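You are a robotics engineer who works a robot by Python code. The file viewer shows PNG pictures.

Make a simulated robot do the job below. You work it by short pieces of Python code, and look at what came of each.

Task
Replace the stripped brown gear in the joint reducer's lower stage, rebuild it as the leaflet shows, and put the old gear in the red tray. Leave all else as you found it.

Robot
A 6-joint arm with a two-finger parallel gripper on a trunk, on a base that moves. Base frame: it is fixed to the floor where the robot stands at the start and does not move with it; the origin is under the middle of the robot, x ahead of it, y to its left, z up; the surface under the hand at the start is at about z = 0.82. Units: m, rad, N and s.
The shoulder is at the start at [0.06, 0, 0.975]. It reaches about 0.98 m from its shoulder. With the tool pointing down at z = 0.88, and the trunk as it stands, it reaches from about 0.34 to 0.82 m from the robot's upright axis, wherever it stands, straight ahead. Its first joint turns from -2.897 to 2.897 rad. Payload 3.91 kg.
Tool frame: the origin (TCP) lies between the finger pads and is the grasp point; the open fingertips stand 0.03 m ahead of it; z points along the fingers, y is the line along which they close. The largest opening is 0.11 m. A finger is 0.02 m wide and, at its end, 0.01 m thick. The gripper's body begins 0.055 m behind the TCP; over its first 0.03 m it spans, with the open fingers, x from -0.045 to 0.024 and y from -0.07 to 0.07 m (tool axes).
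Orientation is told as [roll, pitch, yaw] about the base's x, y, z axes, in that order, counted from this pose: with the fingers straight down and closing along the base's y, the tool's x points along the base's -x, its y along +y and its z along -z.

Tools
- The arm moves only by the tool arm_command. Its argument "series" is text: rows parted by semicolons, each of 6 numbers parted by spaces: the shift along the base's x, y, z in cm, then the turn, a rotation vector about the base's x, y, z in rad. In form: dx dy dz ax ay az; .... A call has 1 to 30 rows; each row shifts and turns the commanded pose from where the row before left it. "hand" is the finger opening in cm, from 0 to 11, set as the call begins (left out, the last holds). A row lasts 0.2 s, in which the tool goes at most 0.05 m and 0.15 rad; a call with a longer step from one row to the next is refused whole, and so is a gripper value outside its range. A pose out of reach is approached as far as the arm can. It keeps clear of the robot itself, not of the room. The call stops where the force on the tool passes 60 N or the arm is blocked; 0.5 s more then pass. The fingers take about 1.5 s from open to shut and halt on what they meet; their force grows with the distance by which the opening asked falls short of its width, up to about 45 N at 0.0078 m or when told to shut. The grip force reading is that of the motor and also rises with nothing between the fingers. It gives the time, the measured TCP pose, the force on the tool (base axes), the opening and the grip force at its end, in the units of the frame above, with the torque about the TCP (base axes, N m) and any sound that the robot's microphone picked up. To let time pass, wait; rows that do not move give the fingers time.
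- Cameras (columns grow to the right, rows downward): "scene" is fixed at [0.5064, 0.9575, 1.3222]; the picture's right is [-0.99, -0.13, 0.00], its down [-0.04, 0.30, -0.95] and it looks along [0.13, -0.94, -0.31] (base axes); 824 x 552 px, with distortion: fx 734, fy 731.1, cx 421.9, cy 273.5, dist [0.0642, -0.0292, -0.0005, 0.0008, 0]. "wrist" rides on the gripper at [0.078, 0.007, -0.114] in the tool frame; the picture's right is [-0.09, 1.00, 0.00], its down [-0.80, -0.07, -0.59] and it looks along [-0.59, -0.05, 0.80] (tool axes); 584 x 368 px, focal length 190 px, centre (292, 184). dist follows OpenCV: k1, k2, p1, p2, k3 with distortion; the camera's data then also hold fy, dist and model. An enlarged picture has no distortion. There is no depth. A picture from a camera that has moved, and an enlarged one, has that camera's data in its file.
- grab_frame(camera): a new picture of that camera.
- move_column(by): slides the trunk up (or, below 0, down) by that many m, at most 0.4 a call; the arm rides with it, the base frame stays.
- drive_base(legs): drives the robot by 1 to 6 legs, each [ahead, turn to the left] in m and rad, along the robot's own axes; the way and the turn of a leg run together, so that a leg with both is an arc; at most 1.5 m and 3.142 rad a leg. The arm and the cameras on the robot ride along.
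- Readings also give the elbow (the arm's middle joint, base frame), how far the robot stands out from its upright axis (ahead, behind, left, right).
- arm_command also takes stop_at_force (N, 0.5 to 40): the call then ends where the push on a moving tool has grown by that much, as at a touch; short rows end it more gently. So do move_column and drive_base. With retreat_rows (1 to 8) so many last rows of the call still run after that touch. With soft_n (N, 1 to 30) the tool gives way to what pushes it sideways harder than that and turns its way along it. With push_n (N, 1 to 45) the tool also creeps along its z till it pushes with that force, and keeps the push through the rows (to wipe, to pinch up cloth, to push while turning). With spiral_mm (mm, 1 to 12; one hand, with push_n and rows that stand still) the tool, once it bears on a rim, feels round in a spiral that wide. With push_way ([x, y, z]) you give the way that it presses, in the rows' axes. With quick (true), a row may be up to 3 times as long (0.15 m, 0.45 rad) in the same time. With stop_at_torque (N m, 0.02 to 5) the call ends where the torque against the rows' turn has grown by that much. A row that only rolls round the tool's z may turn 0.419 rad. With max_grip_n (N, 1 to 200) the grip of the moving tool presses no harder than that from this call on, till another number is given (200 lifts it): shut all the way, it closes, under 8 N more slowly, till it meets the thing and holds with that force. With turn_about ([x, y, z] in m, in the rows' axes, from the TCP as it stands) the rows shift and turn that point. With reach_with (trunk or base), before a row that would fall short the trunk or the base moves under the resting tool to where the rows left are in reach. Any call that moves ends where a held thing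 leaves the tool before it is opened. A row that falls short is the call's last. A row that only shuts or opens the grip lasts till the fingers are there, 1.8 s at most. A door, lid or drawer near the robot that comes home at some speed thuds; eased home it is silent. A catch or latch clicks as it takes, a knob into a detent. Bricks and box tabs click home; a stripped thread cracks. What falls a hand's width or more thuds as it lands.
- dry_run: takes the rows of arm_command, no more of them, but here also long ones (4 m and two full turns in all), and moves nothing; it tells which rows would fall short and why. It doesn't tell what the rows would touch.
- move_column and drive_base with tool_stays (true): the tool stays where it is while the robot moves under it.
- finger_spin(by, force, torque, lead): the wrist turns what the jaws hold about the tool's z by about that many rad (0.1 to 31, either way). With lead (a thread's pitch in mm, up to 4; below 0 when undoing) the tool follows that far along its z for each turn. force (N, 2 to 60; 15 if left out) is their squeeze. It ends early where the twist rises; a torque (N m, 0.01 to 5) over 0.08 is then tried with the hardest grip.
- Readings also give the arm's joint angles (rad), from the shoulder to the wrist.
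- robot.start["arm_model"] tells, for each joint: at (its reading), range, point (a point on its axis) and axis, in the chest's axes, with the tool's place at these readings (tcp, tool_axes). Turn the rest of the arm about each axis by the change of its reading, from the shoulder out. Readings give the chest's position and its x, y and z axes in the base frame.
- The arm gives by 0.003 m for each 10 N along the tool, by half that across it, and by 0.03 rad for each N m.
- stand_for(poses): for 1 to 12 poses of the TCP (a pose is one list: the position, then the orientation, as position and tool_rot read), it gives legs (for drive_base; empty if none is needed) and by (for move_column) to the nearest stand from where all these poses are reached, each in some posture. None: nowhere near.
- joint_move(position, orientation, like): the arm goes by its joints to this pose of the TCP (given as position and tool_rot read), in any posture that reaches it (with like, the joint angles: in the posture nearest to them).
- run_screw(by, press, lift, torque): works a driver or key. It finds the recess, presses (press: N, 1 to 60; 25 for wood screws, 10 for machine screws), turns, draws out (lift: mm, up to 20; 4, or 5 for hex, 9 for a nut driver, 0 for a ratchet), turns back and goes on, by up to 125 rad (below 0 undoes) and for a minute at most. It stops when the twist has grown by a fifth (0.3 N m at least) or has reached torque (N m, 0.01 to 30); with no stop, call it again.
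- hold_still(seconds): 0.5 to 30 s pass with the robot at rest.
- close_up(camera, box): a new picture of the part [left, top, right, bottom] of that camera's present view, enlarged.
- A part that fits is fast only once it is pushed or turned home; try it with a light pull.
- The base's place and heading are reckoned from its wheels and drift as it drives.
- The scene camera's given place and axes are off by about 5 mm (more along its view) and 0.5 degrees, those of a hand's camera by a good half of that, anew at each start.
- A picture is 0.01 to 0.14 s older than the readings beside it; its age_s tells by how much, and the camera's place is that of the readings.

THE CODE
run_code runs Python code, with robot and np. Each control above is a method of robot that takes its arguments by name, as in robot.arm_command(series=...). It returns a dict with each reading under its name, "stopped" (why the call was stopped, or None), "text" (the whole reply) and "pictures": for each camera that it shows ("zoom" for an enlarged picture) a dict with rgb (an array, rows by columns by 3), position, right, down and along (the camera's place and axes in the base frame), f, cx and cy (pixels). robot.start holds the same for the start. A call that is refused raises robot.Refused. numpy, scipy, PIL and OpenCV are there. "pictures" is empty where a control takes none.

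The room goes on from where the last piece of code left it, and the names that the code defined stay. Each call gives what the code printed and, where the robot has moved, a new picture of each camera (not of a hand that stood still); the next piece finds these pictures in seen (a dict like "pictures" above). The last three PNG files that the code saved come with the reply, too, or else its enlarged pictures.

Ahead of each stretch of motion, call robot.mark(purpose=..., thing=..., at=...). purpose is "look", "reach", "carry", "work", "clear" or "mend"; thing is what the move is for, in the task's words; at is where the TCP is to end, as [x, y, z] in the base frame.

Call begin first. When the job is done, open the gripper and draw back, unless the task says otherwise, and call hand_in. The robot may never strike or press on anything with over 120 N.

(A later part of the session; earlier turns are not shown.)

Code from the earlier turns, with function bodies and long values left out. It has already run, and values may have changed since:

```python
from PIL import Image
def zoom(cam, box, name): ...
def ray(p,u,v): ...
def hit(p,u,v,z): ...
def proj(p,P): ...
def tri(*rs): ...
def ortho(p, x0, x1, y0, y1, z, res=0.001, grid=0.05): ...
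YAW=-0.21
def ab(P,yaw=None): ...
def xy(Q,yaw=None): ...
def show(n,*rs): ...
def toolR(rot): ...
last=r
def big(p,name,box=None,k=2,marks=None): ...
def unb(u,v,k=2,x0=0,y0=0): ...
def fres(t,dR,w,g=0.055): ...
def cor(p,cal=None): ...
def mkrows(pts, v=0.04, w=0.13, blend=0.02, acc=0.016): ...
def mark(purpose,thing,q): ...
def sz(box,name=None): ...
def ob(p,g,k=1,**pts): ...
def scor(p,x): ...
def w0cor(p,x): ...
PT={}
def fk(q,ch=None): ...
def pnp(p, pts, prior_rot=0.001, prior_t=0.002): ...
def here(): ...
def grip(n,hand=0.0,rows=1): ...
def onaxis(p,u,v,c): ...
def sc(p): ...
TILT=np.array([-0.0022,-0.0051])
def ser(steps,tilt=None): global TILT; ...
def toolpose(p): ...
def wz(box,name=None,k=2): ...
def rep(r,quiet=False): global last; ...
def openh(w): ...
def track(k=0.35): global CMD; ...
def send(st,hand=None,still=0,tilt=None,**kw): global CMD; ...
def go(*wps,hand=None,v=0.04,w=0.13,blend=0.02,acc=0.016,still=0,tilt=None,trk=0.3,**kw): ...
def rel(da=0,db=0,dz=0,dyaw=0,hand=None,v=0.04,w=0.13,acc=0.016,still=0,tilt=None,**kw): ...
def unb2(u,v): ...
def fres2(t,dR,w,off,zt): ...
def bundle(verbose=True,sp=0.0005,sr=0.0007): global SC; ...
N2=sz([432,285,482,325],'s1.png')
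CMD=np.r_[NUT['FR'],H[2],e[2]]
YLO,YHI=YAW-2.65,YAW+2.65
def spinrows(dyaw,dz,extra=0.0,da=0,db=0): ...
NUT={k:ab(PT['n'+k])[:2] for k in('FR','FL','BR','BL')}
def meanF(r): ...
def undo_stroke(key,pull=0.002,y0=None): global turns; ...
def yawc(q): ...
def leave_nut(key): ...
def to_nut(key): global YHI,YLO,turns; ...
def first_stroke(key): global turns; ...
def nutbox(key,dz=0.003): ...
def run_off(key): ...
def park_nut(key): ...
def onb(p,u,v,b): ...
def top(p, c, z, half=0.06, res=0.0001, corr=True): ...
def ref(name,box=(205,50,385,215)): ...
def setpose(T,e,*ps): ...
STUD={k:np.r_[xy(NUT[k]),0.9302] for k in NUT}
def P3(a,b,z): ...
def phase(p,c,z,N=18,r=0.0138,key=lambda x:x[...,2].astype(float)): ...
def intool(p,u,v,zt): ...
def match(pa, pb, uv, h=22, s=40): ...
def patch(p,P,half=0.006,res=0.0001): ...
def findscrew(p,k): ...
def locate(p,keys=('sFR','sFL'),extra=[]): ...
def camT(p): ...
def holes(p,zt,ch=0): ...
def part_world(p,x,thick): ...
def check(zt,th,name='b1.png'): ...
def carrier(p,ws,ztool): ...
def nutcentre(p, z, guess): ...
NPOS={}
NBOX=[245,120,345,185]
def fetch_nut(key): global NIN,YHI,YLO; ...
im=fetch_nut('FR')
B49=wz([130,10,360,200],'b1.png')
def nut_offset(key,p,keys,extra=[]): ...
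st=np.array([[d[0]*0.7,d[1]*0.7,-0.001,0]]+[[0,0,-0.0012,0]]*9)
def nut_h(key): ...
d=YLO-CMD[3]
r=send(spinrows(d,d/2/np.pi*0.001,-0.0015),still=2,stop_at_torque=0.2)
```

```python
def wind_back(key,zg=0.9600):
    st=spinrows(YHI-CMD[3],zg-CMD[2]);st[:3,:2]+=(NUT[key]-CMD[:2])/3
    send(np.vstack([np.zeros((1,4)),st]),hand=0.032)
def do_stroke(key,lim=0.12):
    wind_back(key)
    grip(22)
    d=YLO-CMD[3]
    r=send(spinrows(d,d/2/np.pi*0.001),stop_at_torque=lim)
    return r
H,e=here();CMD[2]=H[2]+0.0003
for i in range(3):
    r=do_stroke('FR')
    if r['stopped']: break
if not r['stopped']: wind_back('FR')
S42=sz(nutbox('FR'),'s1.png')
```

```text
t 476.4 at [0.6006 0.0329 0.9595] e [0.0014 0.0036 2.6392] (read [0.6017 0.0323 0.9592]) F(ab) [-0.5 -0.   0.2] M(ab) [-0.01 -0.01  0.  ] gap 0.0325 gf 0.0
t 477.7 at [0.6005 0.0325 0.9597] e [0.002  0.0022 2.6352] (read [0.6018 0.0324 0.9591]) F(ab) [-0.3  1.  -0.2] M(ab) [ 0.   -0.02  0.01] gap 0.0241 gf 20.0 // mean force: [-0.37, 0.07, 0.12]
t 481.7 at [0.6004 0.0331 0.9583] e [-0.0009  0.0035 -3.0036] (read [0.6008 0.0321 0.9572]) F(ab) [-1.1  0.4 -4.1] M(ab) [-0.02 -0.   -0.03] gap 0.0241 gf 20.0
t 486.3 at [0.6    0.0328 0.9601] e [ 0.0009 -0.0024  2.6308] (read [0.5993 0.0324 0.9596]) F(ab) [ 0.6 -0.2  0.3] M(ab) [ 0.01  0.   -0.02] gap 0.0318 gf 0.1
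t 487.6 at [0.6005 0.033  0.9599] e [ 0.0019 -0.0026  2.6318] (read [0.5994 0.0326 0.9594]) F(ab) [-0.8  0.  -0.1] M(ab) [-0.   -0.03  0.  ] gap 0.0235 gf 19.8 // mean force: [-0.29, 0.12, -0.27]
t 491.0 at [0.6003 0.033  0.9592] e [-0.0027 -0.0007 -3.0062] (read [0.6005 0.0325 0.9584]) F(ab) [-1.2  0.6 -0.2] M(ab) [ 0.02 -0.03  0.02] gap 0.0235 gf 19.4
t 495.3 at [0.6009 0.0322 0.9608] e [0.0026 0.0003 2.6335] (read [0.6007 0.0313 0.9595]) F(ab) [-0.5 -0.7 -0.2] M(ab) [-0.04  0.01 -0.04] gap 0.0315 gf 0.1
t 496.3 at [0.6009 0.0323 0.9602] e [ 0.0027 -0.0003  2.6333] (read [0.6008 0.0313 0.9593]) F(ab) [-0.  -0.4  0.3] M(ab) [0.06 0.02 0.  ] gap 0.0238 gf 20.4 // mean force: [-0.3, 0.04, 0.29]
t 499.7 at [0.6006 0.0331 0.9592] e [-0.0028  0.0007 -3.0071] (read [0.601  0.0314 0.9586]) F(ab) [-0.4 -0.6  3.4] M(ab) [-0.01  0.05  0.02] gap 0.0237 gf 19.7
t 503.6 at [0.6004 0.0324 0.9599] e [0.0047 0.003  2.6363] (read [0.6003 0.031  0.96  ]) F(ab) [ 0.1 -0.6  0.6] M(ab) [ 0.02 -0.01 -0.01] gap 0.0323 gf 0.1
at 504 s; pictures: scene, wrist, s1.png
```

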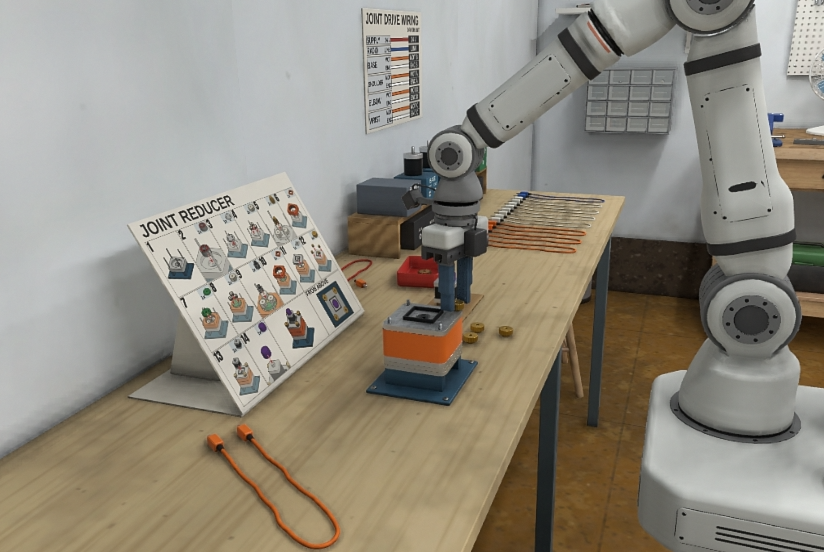

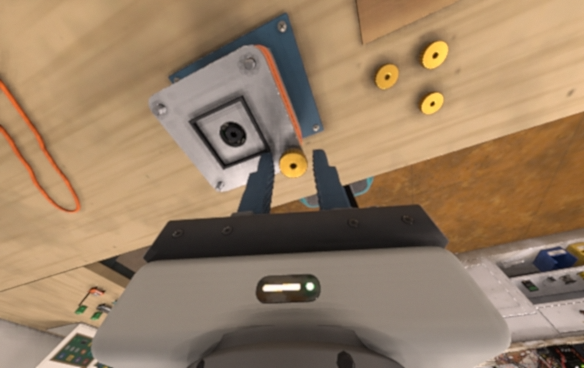

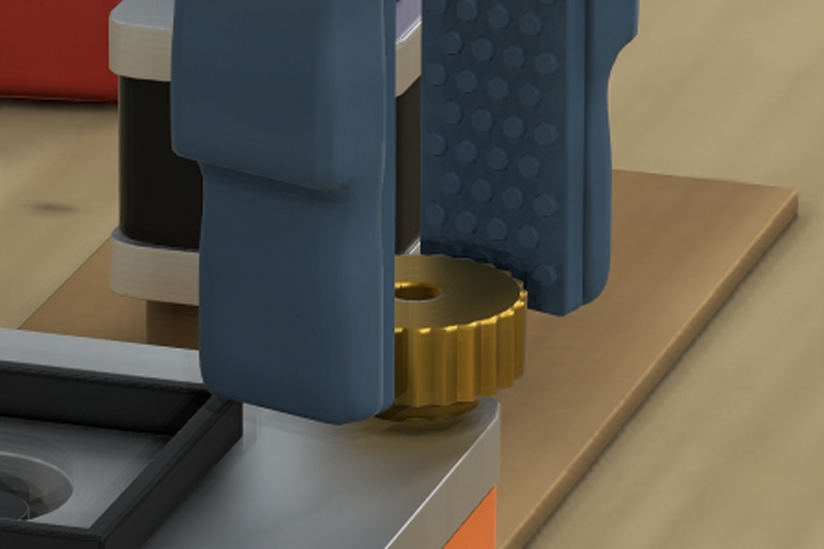

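```python
h=onaxis(sc(S42),417,292,NUT['FR']);print(h, onaxis(sc(N2),177,488,NUT['FL']))
left=(h[2]-0.9346)*1000*2*np.pi;print('rad left',left)
send(np.array([[0,0,0.0005,0]]),hand=0.0,max_grip_n=25);grip(25)
def slow_tight(fast,lim=0.2,step=0.12):
    st=[]
    if fast>0.3: st=list(spinrows(-fast,-fast/2/np.pi*0.001))
    rest=(CMD[3]-YLO)-max(fast if fast>0.3 else 0,0)
    n=min(30-len(st),int(rest/step))
    st+= [np.array([0,0,-step/2/np.pi*0.001,-step])]*n
    y0=CMD[3]
    r=send(np.array(st),stop_at_torque=lim);print('turned',y0-here()[1][2]);return r
r=slow_tight(max(left-1.5,0))
S43=sz(nutbox('FR'),'s1.png')
```

```text
[0.5996 0.0326 0.9358] [0.6002 0.1108 0.9346]
rad left 7.266743369616003
t 505.0 at [0.6005 0.0325 0.9598] e [0.0047 0.0026 2.6361] (read [0.6004 0.0311 0.9598]) F(ab) [-1.4 -0.3  0.4] M(ab) [ 0.03 -0.05  0.02] gap 0.0236 gf 22.1
t 505.3 at [0.6005 0.0326 0.9598] e [0.0037 0.0023 2.6365] (read [0.6004 0.0311 0.9598]) F(ab) [ 0.2 -0.3  0.5] M(ab) [-0.01 -0.05 -0.02] gap 0.0236 gf 21.8 // mean force: [-1.06, -0.1, -0.32]
t 509.0 at [0.6006 0.0324 0.959 ] e [-0.0023  0.006  -3.1356] (read [0.6    0.0326 0.9587]) F(ab) [ 1.2  1.8 -0.5] M(ab) [-0.03 -0.02  0.02] gap 0.0235 gf 26.2
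turned 5.76926497192396
at 509 s; pictures: scene, wrist, s1.png
```

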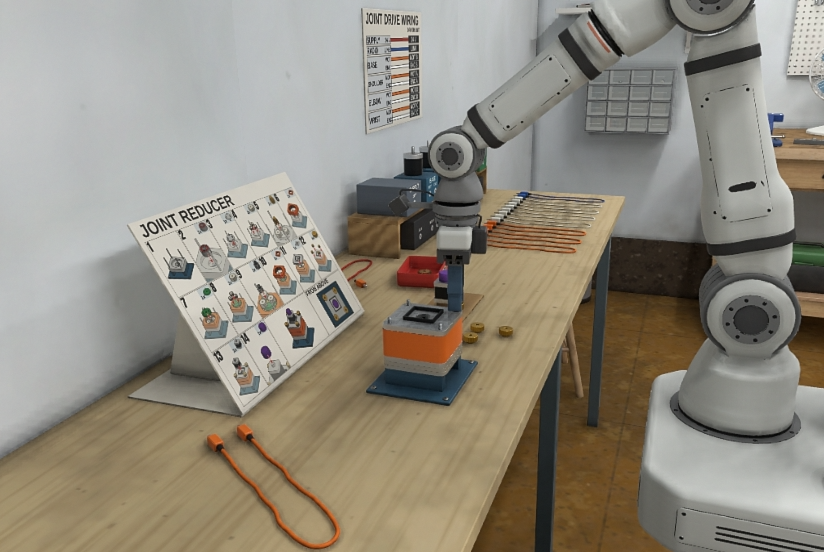

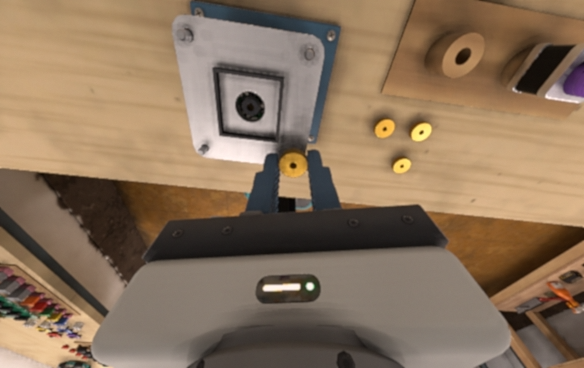

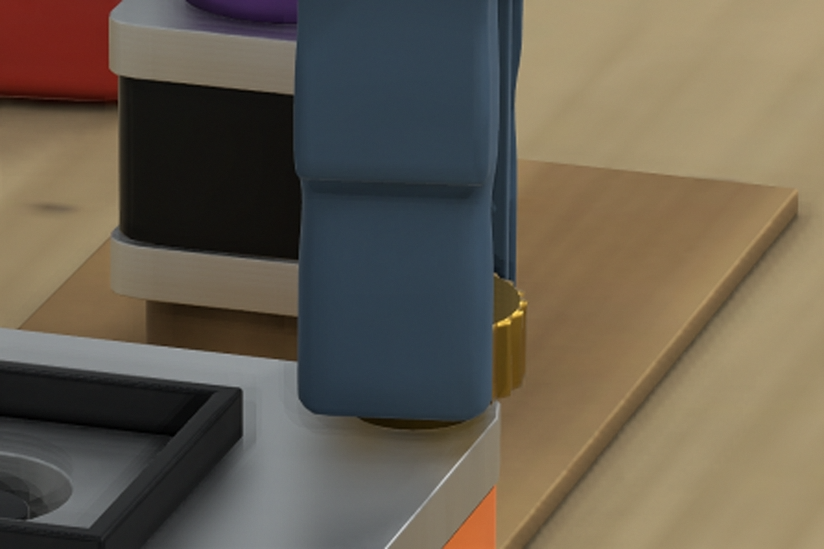

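```python
def wind_to(key,y,zg=0.9603):
    st=spinrows(y-CMD[3],zg-CMD[2]);st[:3,:2]+=(NUT[key]-CMD[:2])/3
    send(np.vstack([np.zeros((1,4)),st]),hand=0.032)
def creep(total,step,lim):
    n=min(30,int(round(total/step)));y0=here()[1][2]
    r=send(np.array([[0,0,-step/2/np.pi*0.001,-step]]*n),stop_at_torque=lim);print('turned',y0-here()[1][2]);return r
wind_to('FR',YAW+1.3)
grip(30)
r=creep(3.0,0.1,0.2)
S43=sz(nutbox('FR'),'s1.png')
```

```text
t 512.8 at [0.6006 0.0329 0.9601] e [0.0035 0.0023 1.0875] (read [0.5997 0.0334 0.9589]) F(ab) [-0.1  0.3 -0.4] M(ab) [ 0.02 -0.02  0.  ] gap 0.0325 gf 0.0
t 513.8 at [0.6001 0.0327 0.9607] e [0.0047 0.0018 1.0864] (read [0.5995 0.0325 0.9593]) F(ab) [ 0.4 -0.5  0. ] M(ab) [-0.05  0.01  0.01] gap 0.0233 gf 27.2 // mean force: [-0.31, -0.26, 0.33]
t 517.3 at [0.6001 0.033  0.9599] e [0.002  0.0058 0.1098] (read [0.5996 0.0324 0.9592]) F(ab) [0.  0.  0.2] M(ab) [-0.01  0.01 -0.06] gap 0.0232 gf 25.6 STOP: stopped in row 11: the torque grew by the amount asked; the commanded pose is now the measured one
turned 0.9766295084854655
at 517 s; pictures: scene, wrist, s1.png
```

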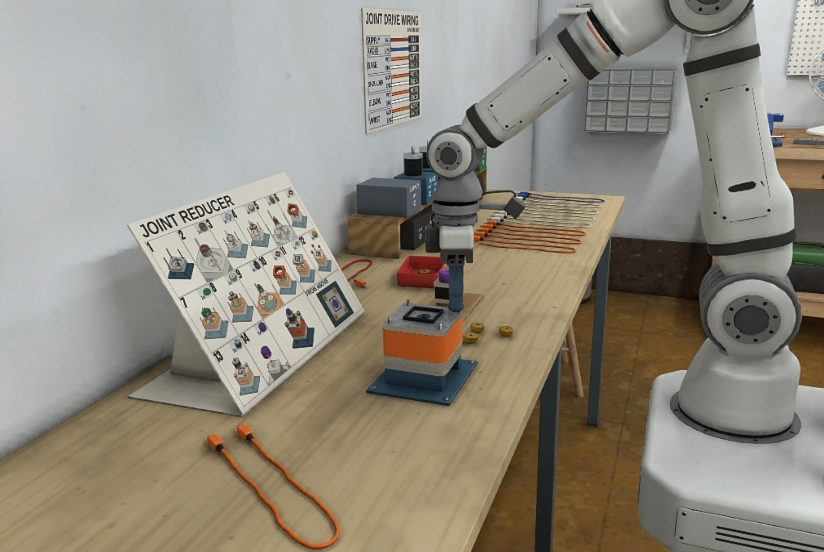

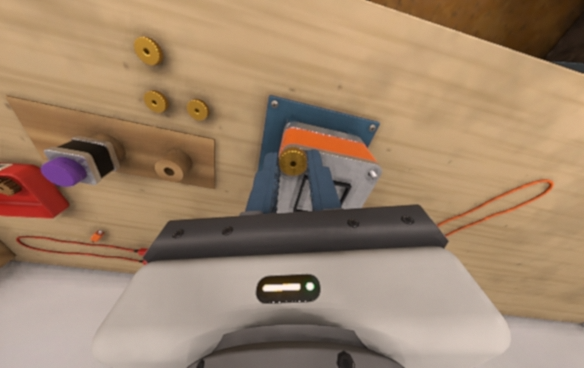

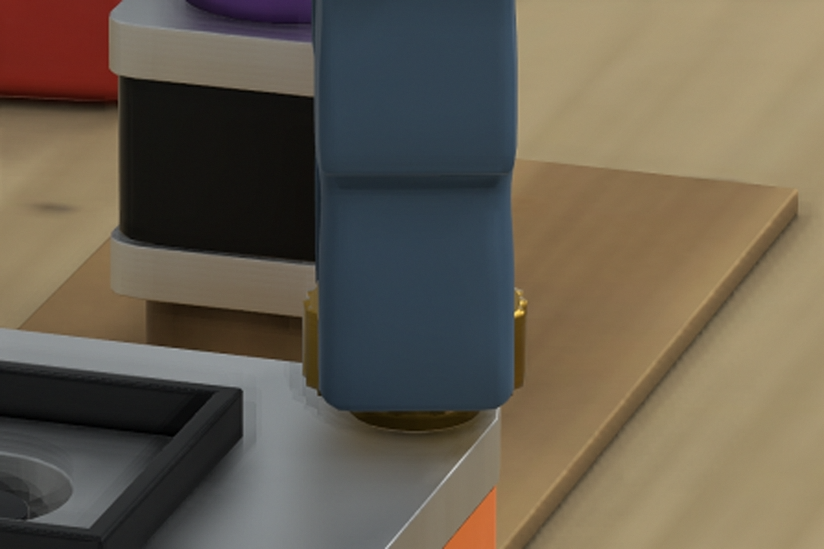

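```python
H,e=here();CMD=np.r_[H,e[2]]
pa=wz(NBOX)
r=send(np.array([[0,0,0,-0.02],[0,0,0,-0.02]]))
print(r['wrist_torque'],here()[1][2]-e[2])
pb=wz(NBOX)
Image.fromarray(np.hstack([pa['rgb'][140:340,180:390],pb['rgb'][140:340,180:390]])).resize((1260,600),Image.BICUBIC).save('b1.png')
```

```text
t 517.9 at [0.6    0.0329 0.9602] e [0.0013 0.0037 0.0755] (read [0.5995 0.0324 0.9592]) F(ab) [3.3 1.5 0. ] M(ab) [ 0.02 -0.08  0.26] gap 0.0232 gf 26.6
[0.0, -0.08, 0.26] -0.03433891495544081
at 518 s; pictures: scene, wrist, b1.png
```

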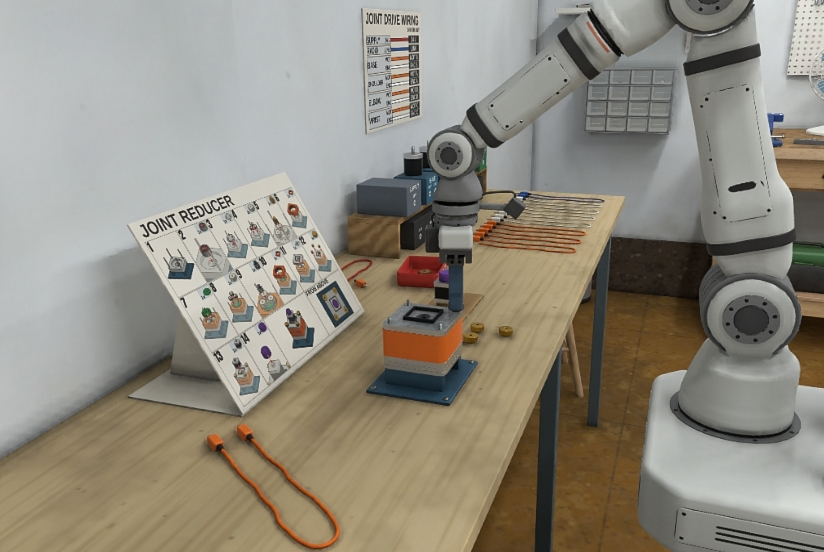

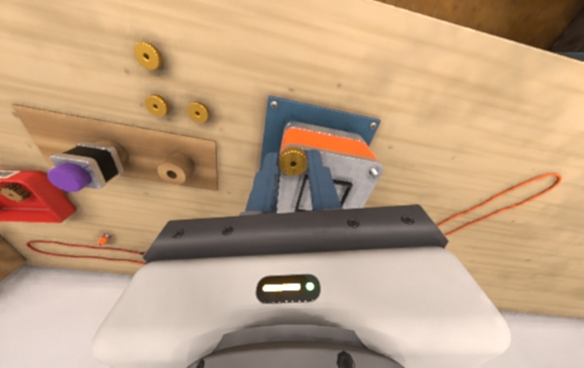

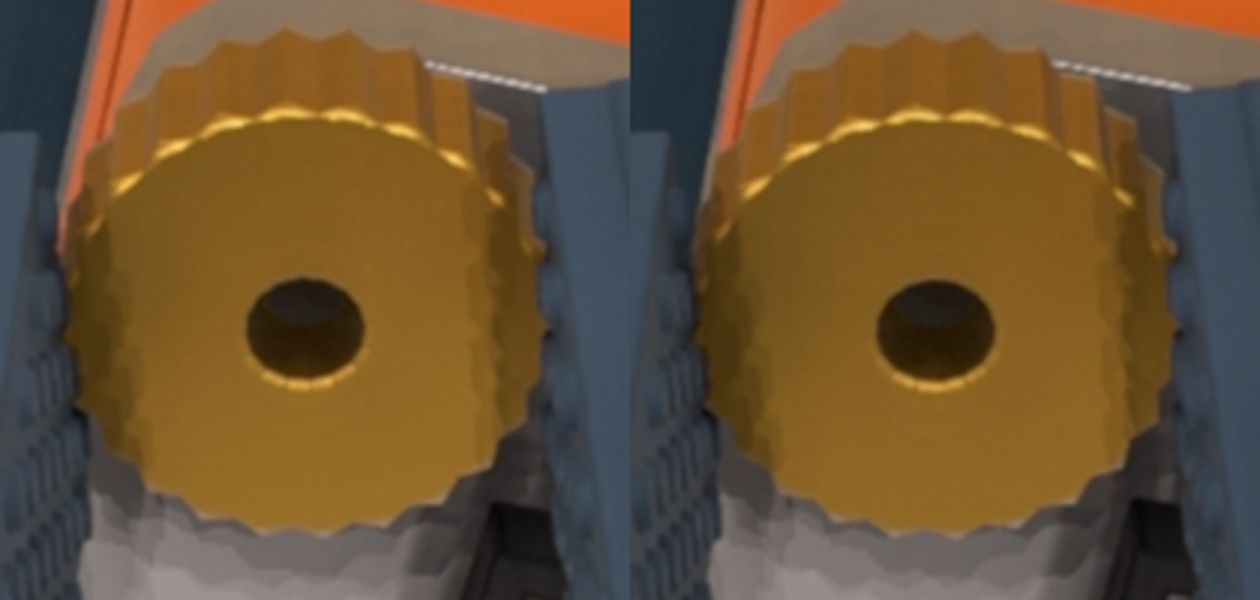

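```python
def done_nut(key):
    global CMD
    H,e=here();CMD=np.r_[H,e[2]]
    mark('clear','thumb nut',(*NUT[key],0.99))
    openh(0.036)
done_nut('FR')
im=fetch_nut('BL')
Image.fromarray(im).save('o1.png')
B51=wz([215,60,435,215],'b1.png')
S44=sz([378,275,470,345],'s1.png')
```

```text
t 518.5 at [0.5989 0.0321 0.9608] e [0.0017 0.0034 0.0711] (read [0.5983 0.0306 0.9599]) F(ab) [-0.6  0.7 -0.2] M(ab) [ 0.02  0.01 -0.01] gap 0.0362 gf 0.0 // mean force: [0.82, 0.0, 0.23]
t 520.8 at [ 0.6123 -0.1336  0.8732] e [ 0.004   0.0059 -0.2141] (read [ 0.6112 -0.1356  0.8727]) F(ab) [ 0.6  1.  -0.6] M(ab) [-0.01  0.01  0.  ] gap 0.0385 gf 0.2
nut at [ 0.6126 -0.135 ] corr [ 0.0003 -0.0013 -0.0179]
t 521.9 at [ 0.613  -0.1356  0.8547] e [ 0.0044  0.005  -0.2128] (read [ 0.6133 -0.1353  0.8525]) F(ab) [-0.5  0.3 -0.1] M(ab) [ 0.   -0.01 -0.03] gap 0.0385 gf 0.1
t 523.2 at [ 0.613  -0.1356  0.854 ] e [ 0.0044  0.0057 -0.2127] (read [ 0.6128 -0.1369  0.8533]) F(ab) [ 0.  -0.6 -0.4] M(ab) [-0.03  0.01 -0.01] gap 0.0234 gf 21.8 // mean force: [-0.07, -0.02, 0.4]
in hand [0.0006 0.     0.0212]
t 528.3 at [0.6772 0.1095 0.9668] e [-0.0007  0.0083  2.7866] (read [0.6769 0.1084 0.9662]) F(ab) [-1.   0.1 -0.9] M(ab) [0.02 0.01 0.01] gap 0.0234 gf 22.1
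at 528 s; pictures: scene, wrist, o1.png, b1.png, s1.png
```

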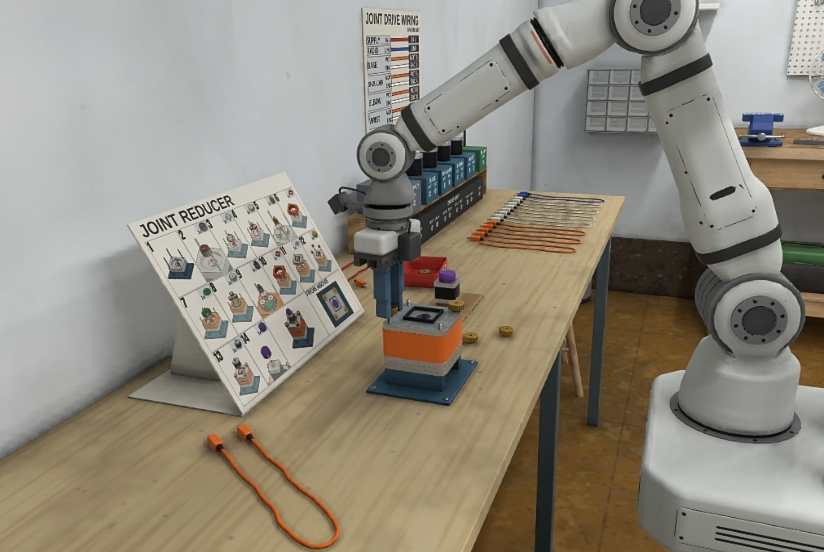

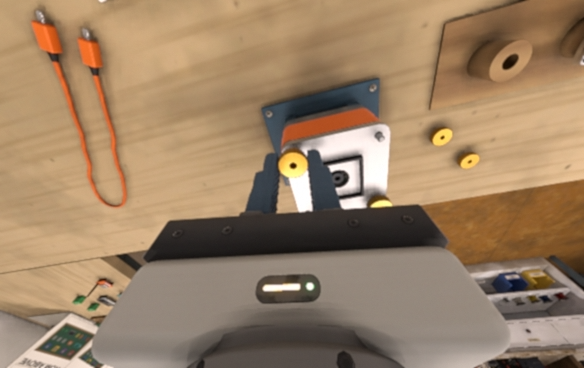

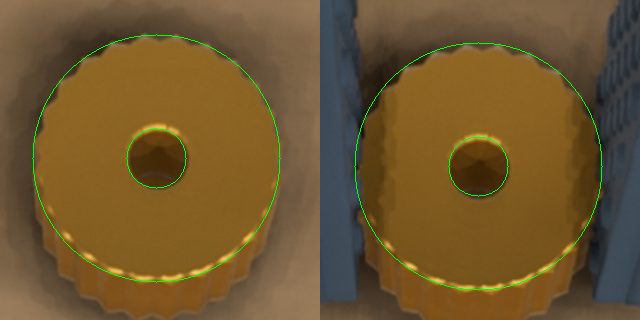

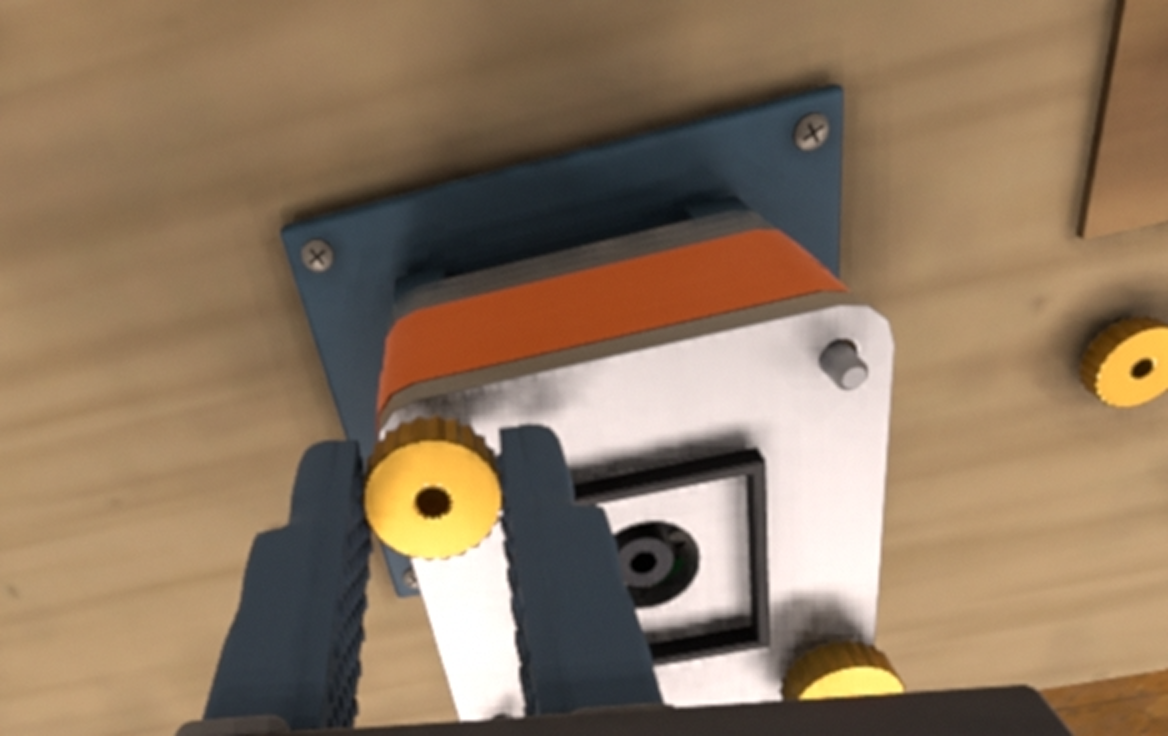

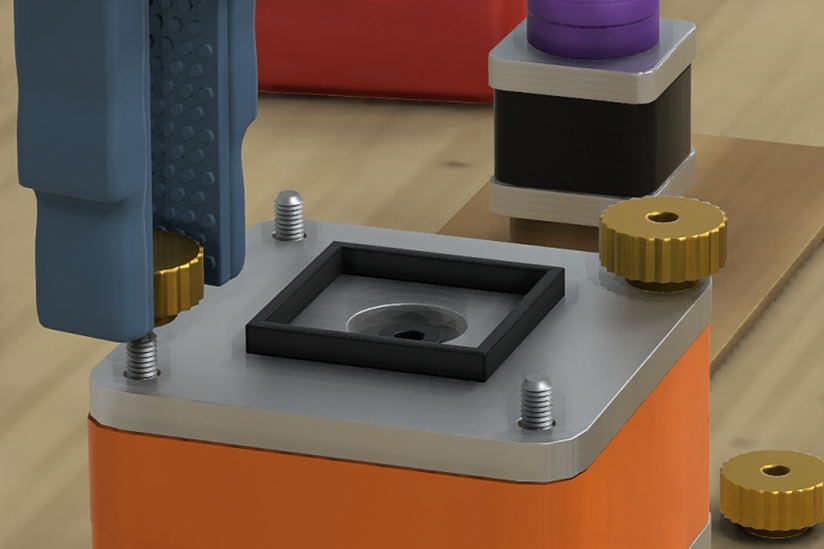

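```python
print('FR top',onaxis(sc(S44),662,216,NUT['FR']))
PT['sBL']=PT['sBR']+PT['sFL']-PT['sFR']
d=nut_offset('BL',B51,('sBR',),[(STUD['BR'],unb(852,375)),(PT['sBL'],unb(317,256))])
def set_nut(d):
    st=np.array([[d[0]*0.7,d[1]*0.7,-0.0005,0]]+[[0,0,-0.0012,0]]*8)
    r=send(st,stop_at_force=4);z=here()[0][2]-NIN[2];print('nut top z',z);return z
z=set_nut(d)
S45=sz(nutbox('BL'),'s1.png')
```

```text
FR top [0.6001 0.0328 0.935 ]
locate [0.678  0.1092 0.9668] [-0.0008  0.0082  2.7866] vs [0.6772 0.1095 0.9668] [0.69] 0.9
nut bottom [0.6788 0.1091 0.9328] to go [-0.3758  1.7095]
t 530.5 at [0.6773 0.1114 0.9602] e [-0.0006  0.0051  2.7855] (read [0.6767 0.1107 0.9595]) F(ab) [-2.9  0.1  0.8] M(ab) [-0.01  0.04  0.01] gap 0.0234 gf 21.5 STOP: stopped in row 8: the force on the tool changed by as much as was asked; the commanded pose now lies on the ro
nut top z 0.9390311703301788
at 530 s; pictures: scene, wrist, s1.png
```

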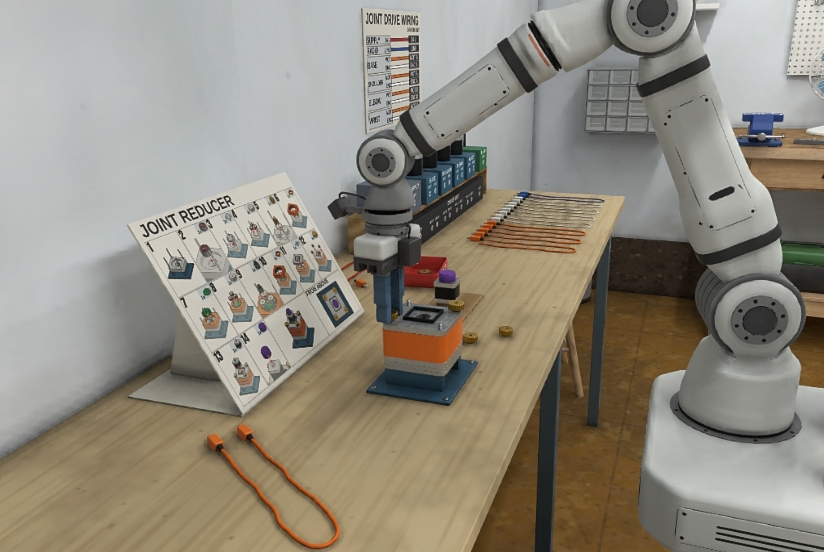

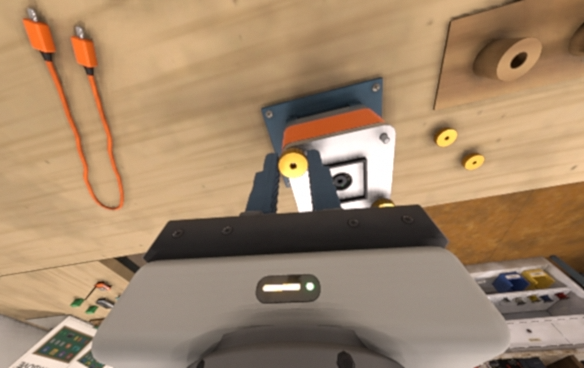

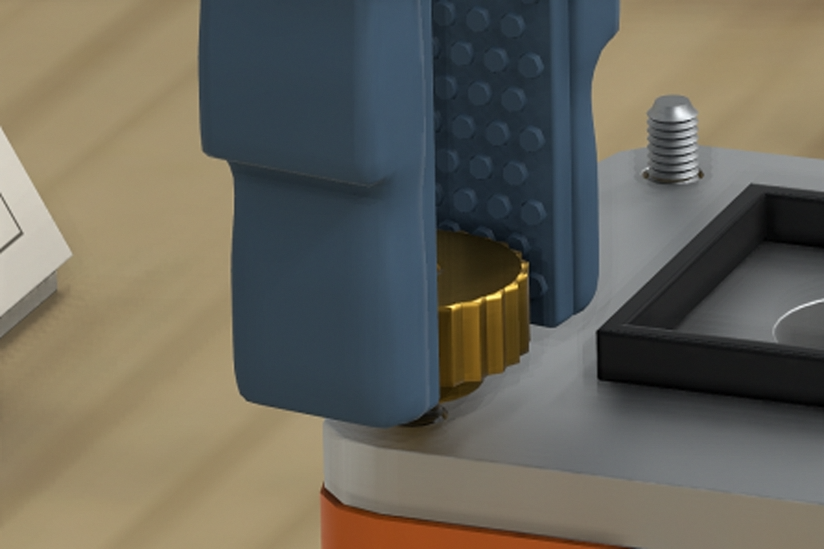

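```python
import inspect
print(CMD,YLO,YHI,here())
```

```text
[0.6773 0.1109 0.9602 2.7883] -2.8490814648889082 2.7909185351110914 (array([0.6773, 0.1114, 0.9602]), array([-0.0006,  0.0051,  2.7855]))
at 530 s; pictures: none, as the robot has not moved
```

```python
key='BL'
mark('work','thumb nut',(*NUT[key],0.959))
d=YLO-CMD[3]
r=send(spinrows(d,d/2/np.pi*0.001,-0.0003),still=2,stop_at_torque=0.2)
H,e=here();print(H,e,'nut top',H[2]-NIN[2])
p=sz(nutbox(key),'a.png')
```

```text
t 533.9 at [0.6768 0.1112 0.9595] e [ 0.0039  0.0041 -2.8538] (read [0.6772 0.1104 0.9579]) F(ab) [ 0.1 -3.3  2. ] M(ab) [-0.02  0.07  0.02] gap 0.0234 gf 21.1 // mean force: [-1.63, -3.15, 1.14]
[0.6768 0.1112 0.9595] [ 0.0039  0.0041 -2.8538] nut top 0.938284599759738
at 534 s; pictures: scene, wrist, a.png
```

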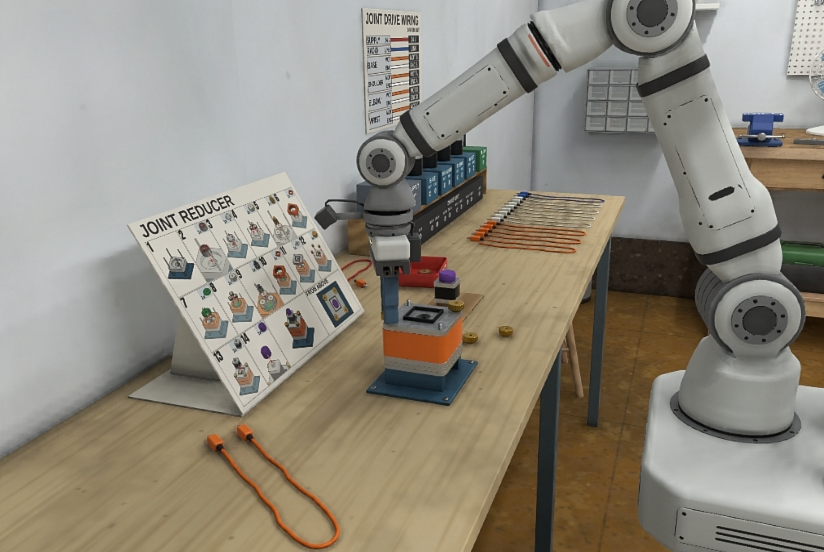

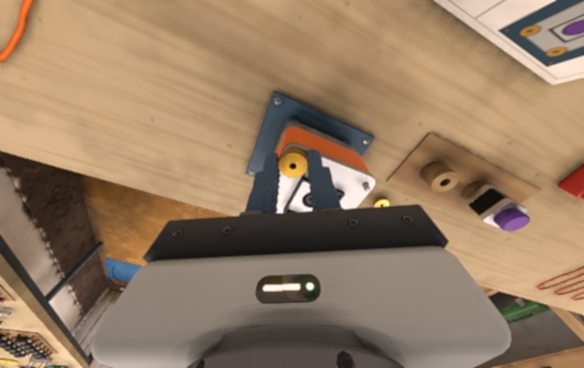

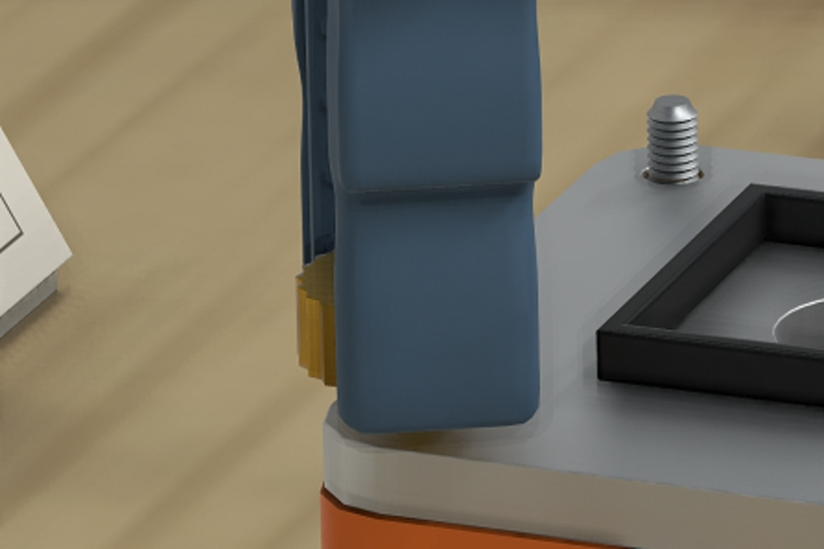

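```python
for i in range(3):
    r=do_stroke(key)
    if r['stopped']: print(r['stopped']);break
p=sz(nutbox(key),'a.png')
pw=wz(NBOX,'b.png')
```

```text
t 537.8 at [0.6799 0.1114 0.9605] e [0.0021 0.0031 2.7928] (read [0.6795 0.1106 0.9607]) F(ab) [ 0.3 -0.  -0.3] M(ab) [ 0.04 -0.    0.01] gap 0.0324 gf 0.1
t 538.8 at [0.6797 0.1106 0.9611] e [0.0049 0.0032 2.7934] (read [0.6797 0.1099 0.9598]) F(ab) [ 1.2 -3.1  0.3] M(ab) [-0.05 -0.03  0.  ] gap 0.0240 gf 20.3 // mean force: [-0.53, -1.14, 0.54]
t 542.4 at [0.6793 0.1118 0.9604] e [ 0.0009  0.0059 -2.8525] (read [0.6779 0.1111 0.959 ]) F(ab) [ 0.1 -0.3  2.8] M(ab) [-0.01  0.01  0.03] gap 0.0240 gf 19.7
t 546.2 at [0.679  0.1117 0.9609] e [0.0056 0.003  2.7951] (read [0.6784 0.1115 0.9594]) F(ab) [ 0.1 -0.4 -0.2] M(ab) [-0.01 -0.01 -0.02] gap 0.0321 gf 0.2
t 547.2 at [0.6795 0.1106 0.9608] e [0.0054 0.0055 2.789 ] (read [0.6796 0.1104 0.9595]) F(ab) [-0.5 -2.5  0.7] M(ab) [-0.05 -0.03 -0.03] gap 0.0238 gf 20.2 // mean force: [0.35, -1.24, 0.43]
t 550.6 at [0.6789 0.1111 0.9589] e [-0.0019  0.0022 -2.8554] (read [0.678 0.111 0.959]) F(ab) [-4.3  0.7  2.5] M(ab) [-0.03  0.05  0.04] gap 0.0238 gf 19.2
t 554.9 at [0.6795 0.1111 0.9602] e [0.0036 0.0062 2.7918] (read [0.6799 0.1109 0.96  ]) F(ab) [0.  0.3 0.1] M(ab) [-0.05  0.02 -0.01] gap 0.0321 gf 0.2
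t 555.9 at [0.6786 0.1108 0.9593] e [0.0045 0.0048 2.7891] (read [0.6786 0.111  0.9588]) F(ab) [ 0.8 -3.5  0.1] M(ab) [-0.03 -0.03 -0.02] gap 0.0237 gf 19.9 // mean force: [-0.38, -1.41, 0.22]
t 559.6 at [0.6782 0.1101 0.9584] e [-0.0009  0.0023 -2.8501] (read [0.6787 0.1102 0.9575]) F(ab) [-3.6  2.1  0.5] M(ab) [0.05 0.12 0.01] gap 0.0232 gf 22.3
at 560 s; pictures: scene, wrist, a.png, b.png
```

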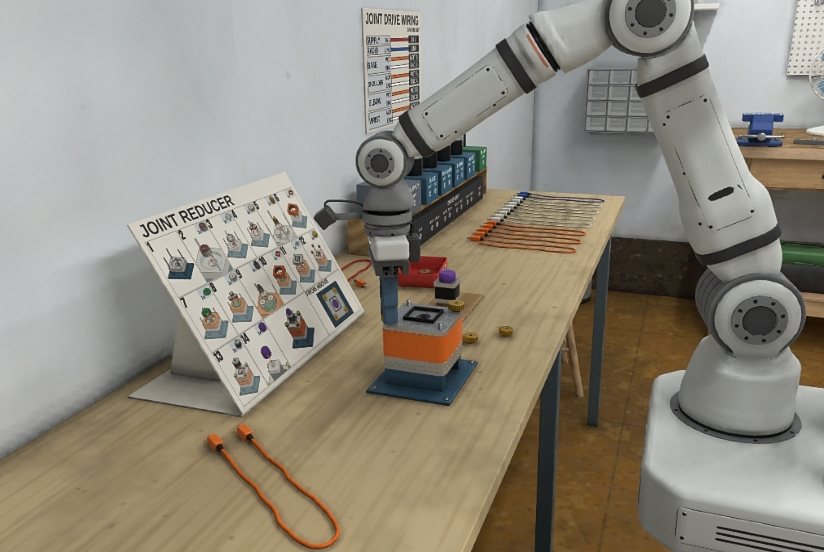

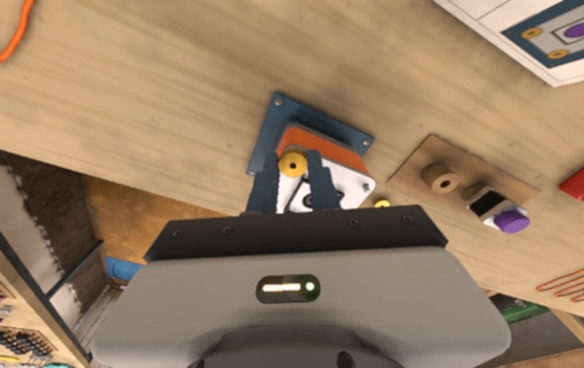

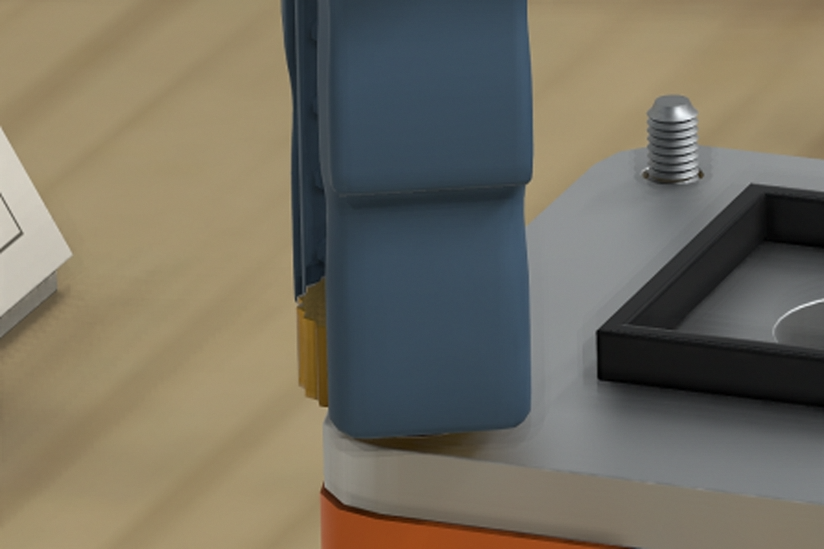

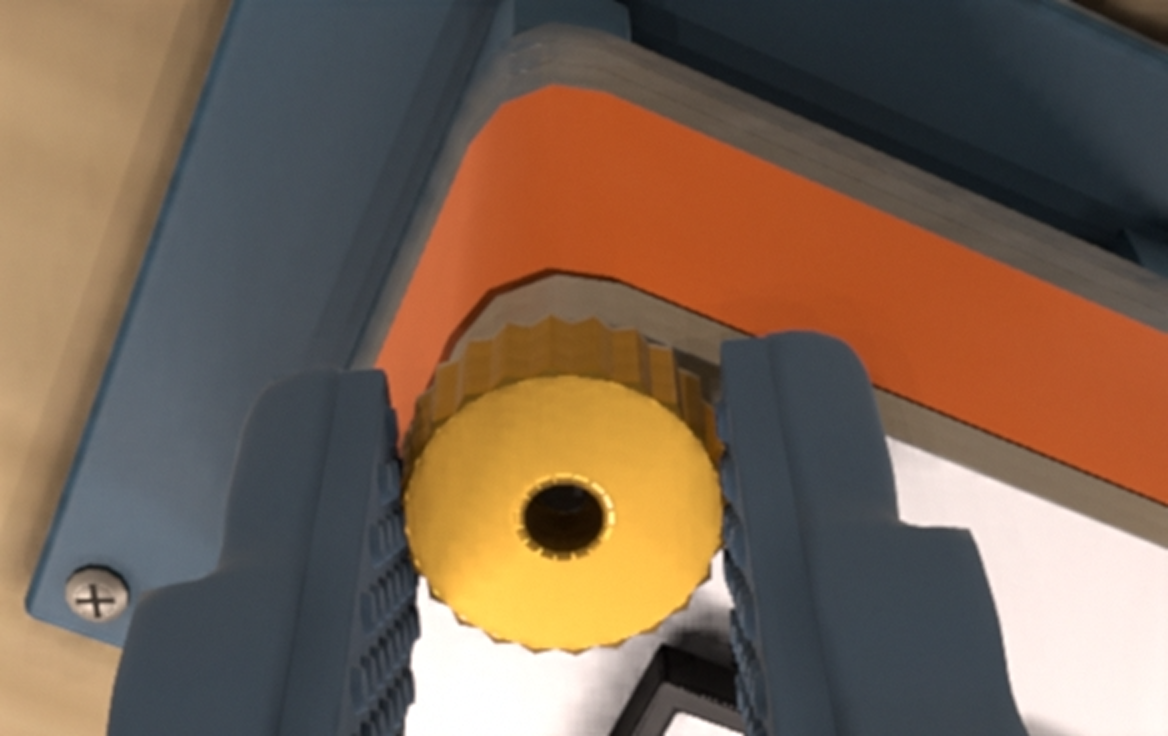

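```python
wind_back(key)
grip(30)
y0=here()[1][2]
st=np.array([[0,0,-s/2/np.pi*0.001,-s] for s in [0.25,0.35,0.35,0.35,0.35,0.3,0.3,0.25]+[0.2]*6+[0.15]*12])
print(st.sum(0),CMD[3]+st.sum(0)[3],YLO)
r=send(st,stop_at_torque=0.17)
print(r['stopped'],'turned',y0-here()[1][2]);print(r['text'][-400:])
p=sz(nutbox(key),'a.png')
```

```text
t 563.6 at [0.6795 0.1104 0.9598] e [0.0057 0.0042 2.7929] (read [0.6788 0.1098 0.9595]) F(ab) [0.1 0.2 0.4] M(ab) [ 0.01  0.01 -0.01] gap 0.0323 gf 0.0
t 565.1 at [0.6804 0.1099 0.9603] e [0.0061 0.0045 2.7861] (read [0.6788 0.1094 0.9593]) F(ab) [-0.9 -0.3  0.3] M(ab) [0.   0.   0.04] gap 0.0237 gf 26.5 // mean force: [-0.59, -0.14, -0.04]
[ 0.      0.     -0.0009 -5.5   ] -2.7090814648889125 -2.8490814648889082
t 567.7 at [0.6767 0.1106 0.9592] e [0.0009 0.0159 0.0996] (read [0.6776 0.1094 0.9581]) F(ab) [ 0.  -0.1 -0.5] M(ab) [ 0.02 -0.04 -0.08] gap 0.0234 gf 26.1 STOP: stopped in row 10: the torque grew by the amount asked; the commanded pose is now the measured one
stopped in row 10: the torque grew by the amount asked; the commanded pose is now the measured one turned 2.686428139724858
ow a turn about the tool's z of: [3.142, -2.793]
trunk travel left (down, up): [-0.4, 0.21]
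robot x, y, heading: [0.1389, -0.0072, -0.209]
stands out: [0.591, 0.26, 0.263, 0.263]
chest position: [0.1427, -0.007, 0.9752]
chest axes: [[0.978, -0.2084, -0.0001], [0.2084, 0.978, 0.0], [0.0001, 0.0, 1.0]]
stopped in row 10: the torque grew by the amount asked; the commanded pose is now the measured one
at 568 s; pictures: scene, wrist, a.png
```

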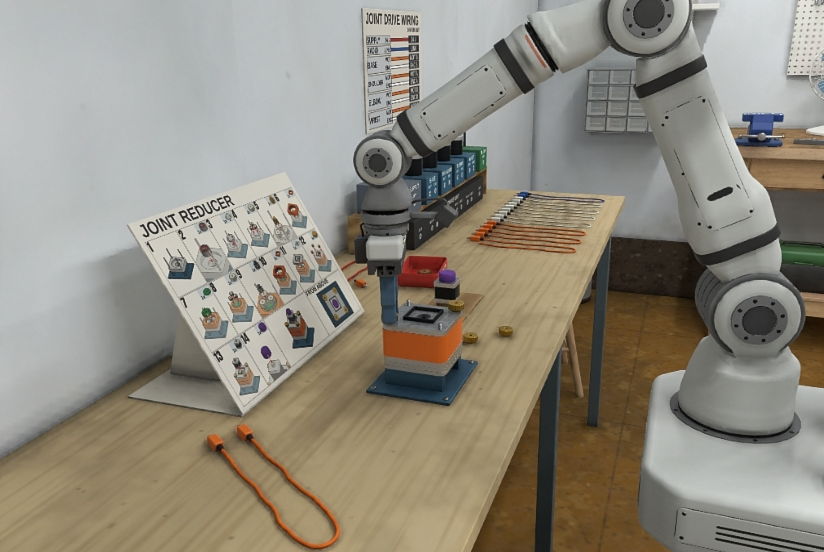

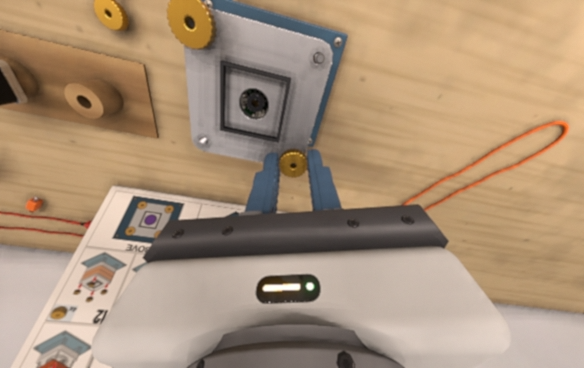

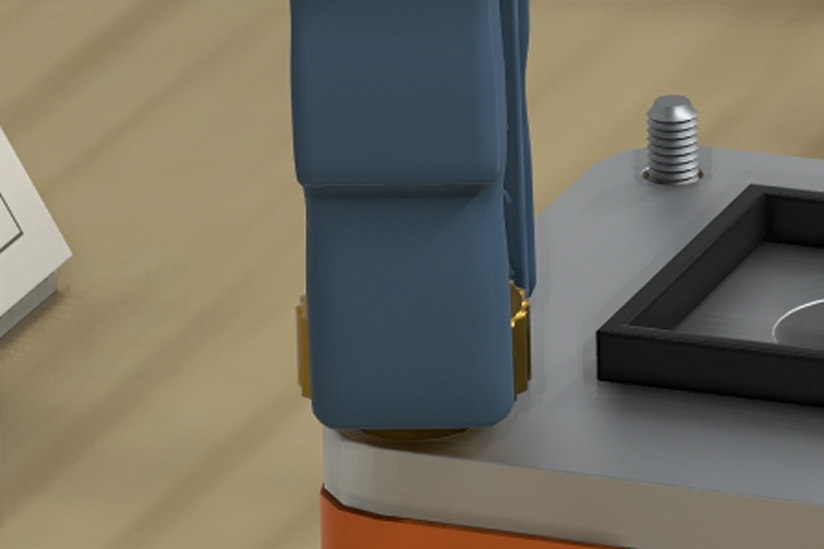

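```python
r=creep(1.0,0.05,0.3)
print(r['stopped'],TILT)
```

```text
t 570.0 at [0.6772 0.1107 0.9591] e [ 0.0006  0.0173 -0.0828] (read [0.6777 0.1095 0.958 ]) F(ab) [ 0.7  0.8 -0.1] M(ab) [-0.12  0.04 -0.02] gap 0.0234 gf 26.4 STOP: stopped in row 5: the torque grew by the amount asked; the commanded pose is now the measured one
turned 0.18244942855926694
stopped in row 5: the torque grew by the amount asked; the commanded pose is now the measured one [ 0.    -0.003]
at 570 s; pictures: scene, wrist
```

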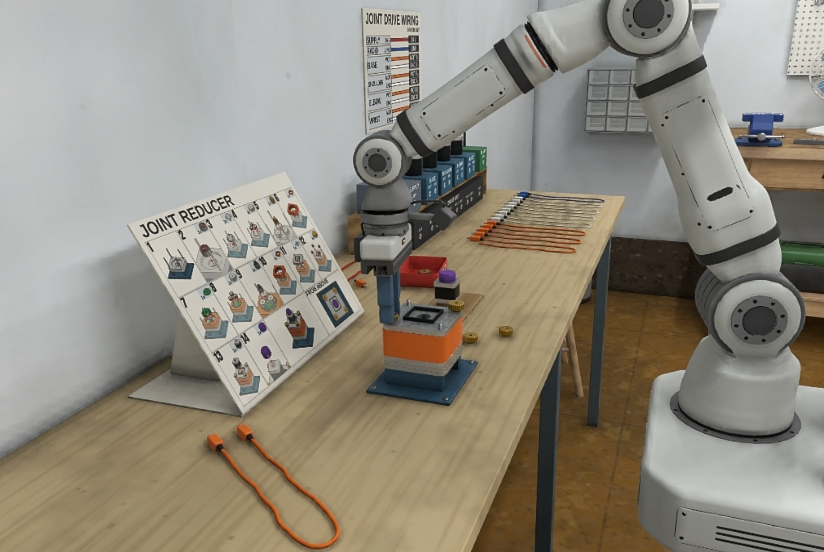

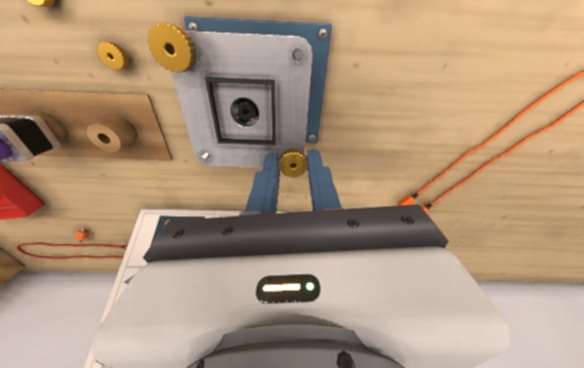

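```python
def fetch_nut(key):
    global YLO,YHI,NIN,TILT
    q=NPOS[key];p=CMD.copy()
    H,e=here();tl=np.array([0.002,0.003])-e[:2]
    tl=np.where(np.abs(tl)>0.005,tl,0);TILT=TILT-tl;print('tilt fix',tl)
    mark('reach','thumb nut',(*q,0.8553))
    dy=YAW-p[3]
    go((p[0],p[1],0.992,p[3]+np.clip(dy*0.1,-0.2,0.2)),(*q,0.975,YAW-0.2*dy),(*q,0.872,YAW),hand=0.038,blend=0.03,w=0.148,v=0.045,trk=0.5,tilt=tl)
    pic=wz(NBOX);c,im=nutcentre(pic,0.8328,q);H,e=here()
    d=np.r_[c,0.8553]-H;print('nut at',c,'corr',d);assert np.abs(d[:2]).max()<0.004
    rel(da=d[0]*0.8,db=d[1]*0.8,dz=d[2],v=0.008)
    grip(25);assert 0.022<last['finger_gap']<0.026
    pic=wz(NBOX);H,e=here();c,im2=nutcentre(pic,0.8328,H[:2]);T,R=toolpose(pic)
    NIN=R.T@(xy(np.r_[c,0.8328])-T);print('in hand',NIN)
    s=NUT[key];YLO,YHI=yawc(s)-2.82,yawc(s)+2.82
    o=ab(toolR([0,0,YHI])@NIN)
    mark('carry','thumb nut',(*s,0.9616))
    go((q[0],q[1],0.925,YAW+0.05),((q[0]+s[0])/2,(q[1]+s[1])/2,0.998,(YAW+YHI)/2),(*(s-o[:2]),0.99,YHI-0.15),(*(s-o[:2]),0.931+0.003+NIN[2]+0.0128,YHI),blend=0.03,w=0.148,v=0.045,trk=0.6)
    return np.hstack([im,im2])
# check the path geometry before going: nut BL -> bench nut BR -> stud BR
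print(NPOS,NUT,CMD)
done_nut('BL')
p=sz(nutbox('BL'),'a.png')
```

```text
{'FR': array([ 0.5611, -0.0847]), 'FL': array([ 0.5611, -0.134 ]), 'BR': array([ 0.6107, -0.0861]), 'BL': array([ 0.6124, -0.1353])} {'FR': array([0.6002, 0.0328]), 'FL': array([0.6003, 0.1109]), 'BR': array([0.6785, 0.0325]), 'BL': array([0.6784, 0.1108])} [ 0.6784  0.1108  0.9595 -0.0828]
t 570.7 at [0.6772 0.1107 0.9589] e [ 0.0005  0.0175 -0.0823] (read [0.6779 0.1095 0.9577]) F(ab) [-0.3 -0.4 -0.1] M(ab) [0.02 0.02 0.02] gap 0.0354 gf 0.0 // mean force: [-0.26, -0.05, 0.31]
at 571 s; pictures: scene, wrist, a.png
```

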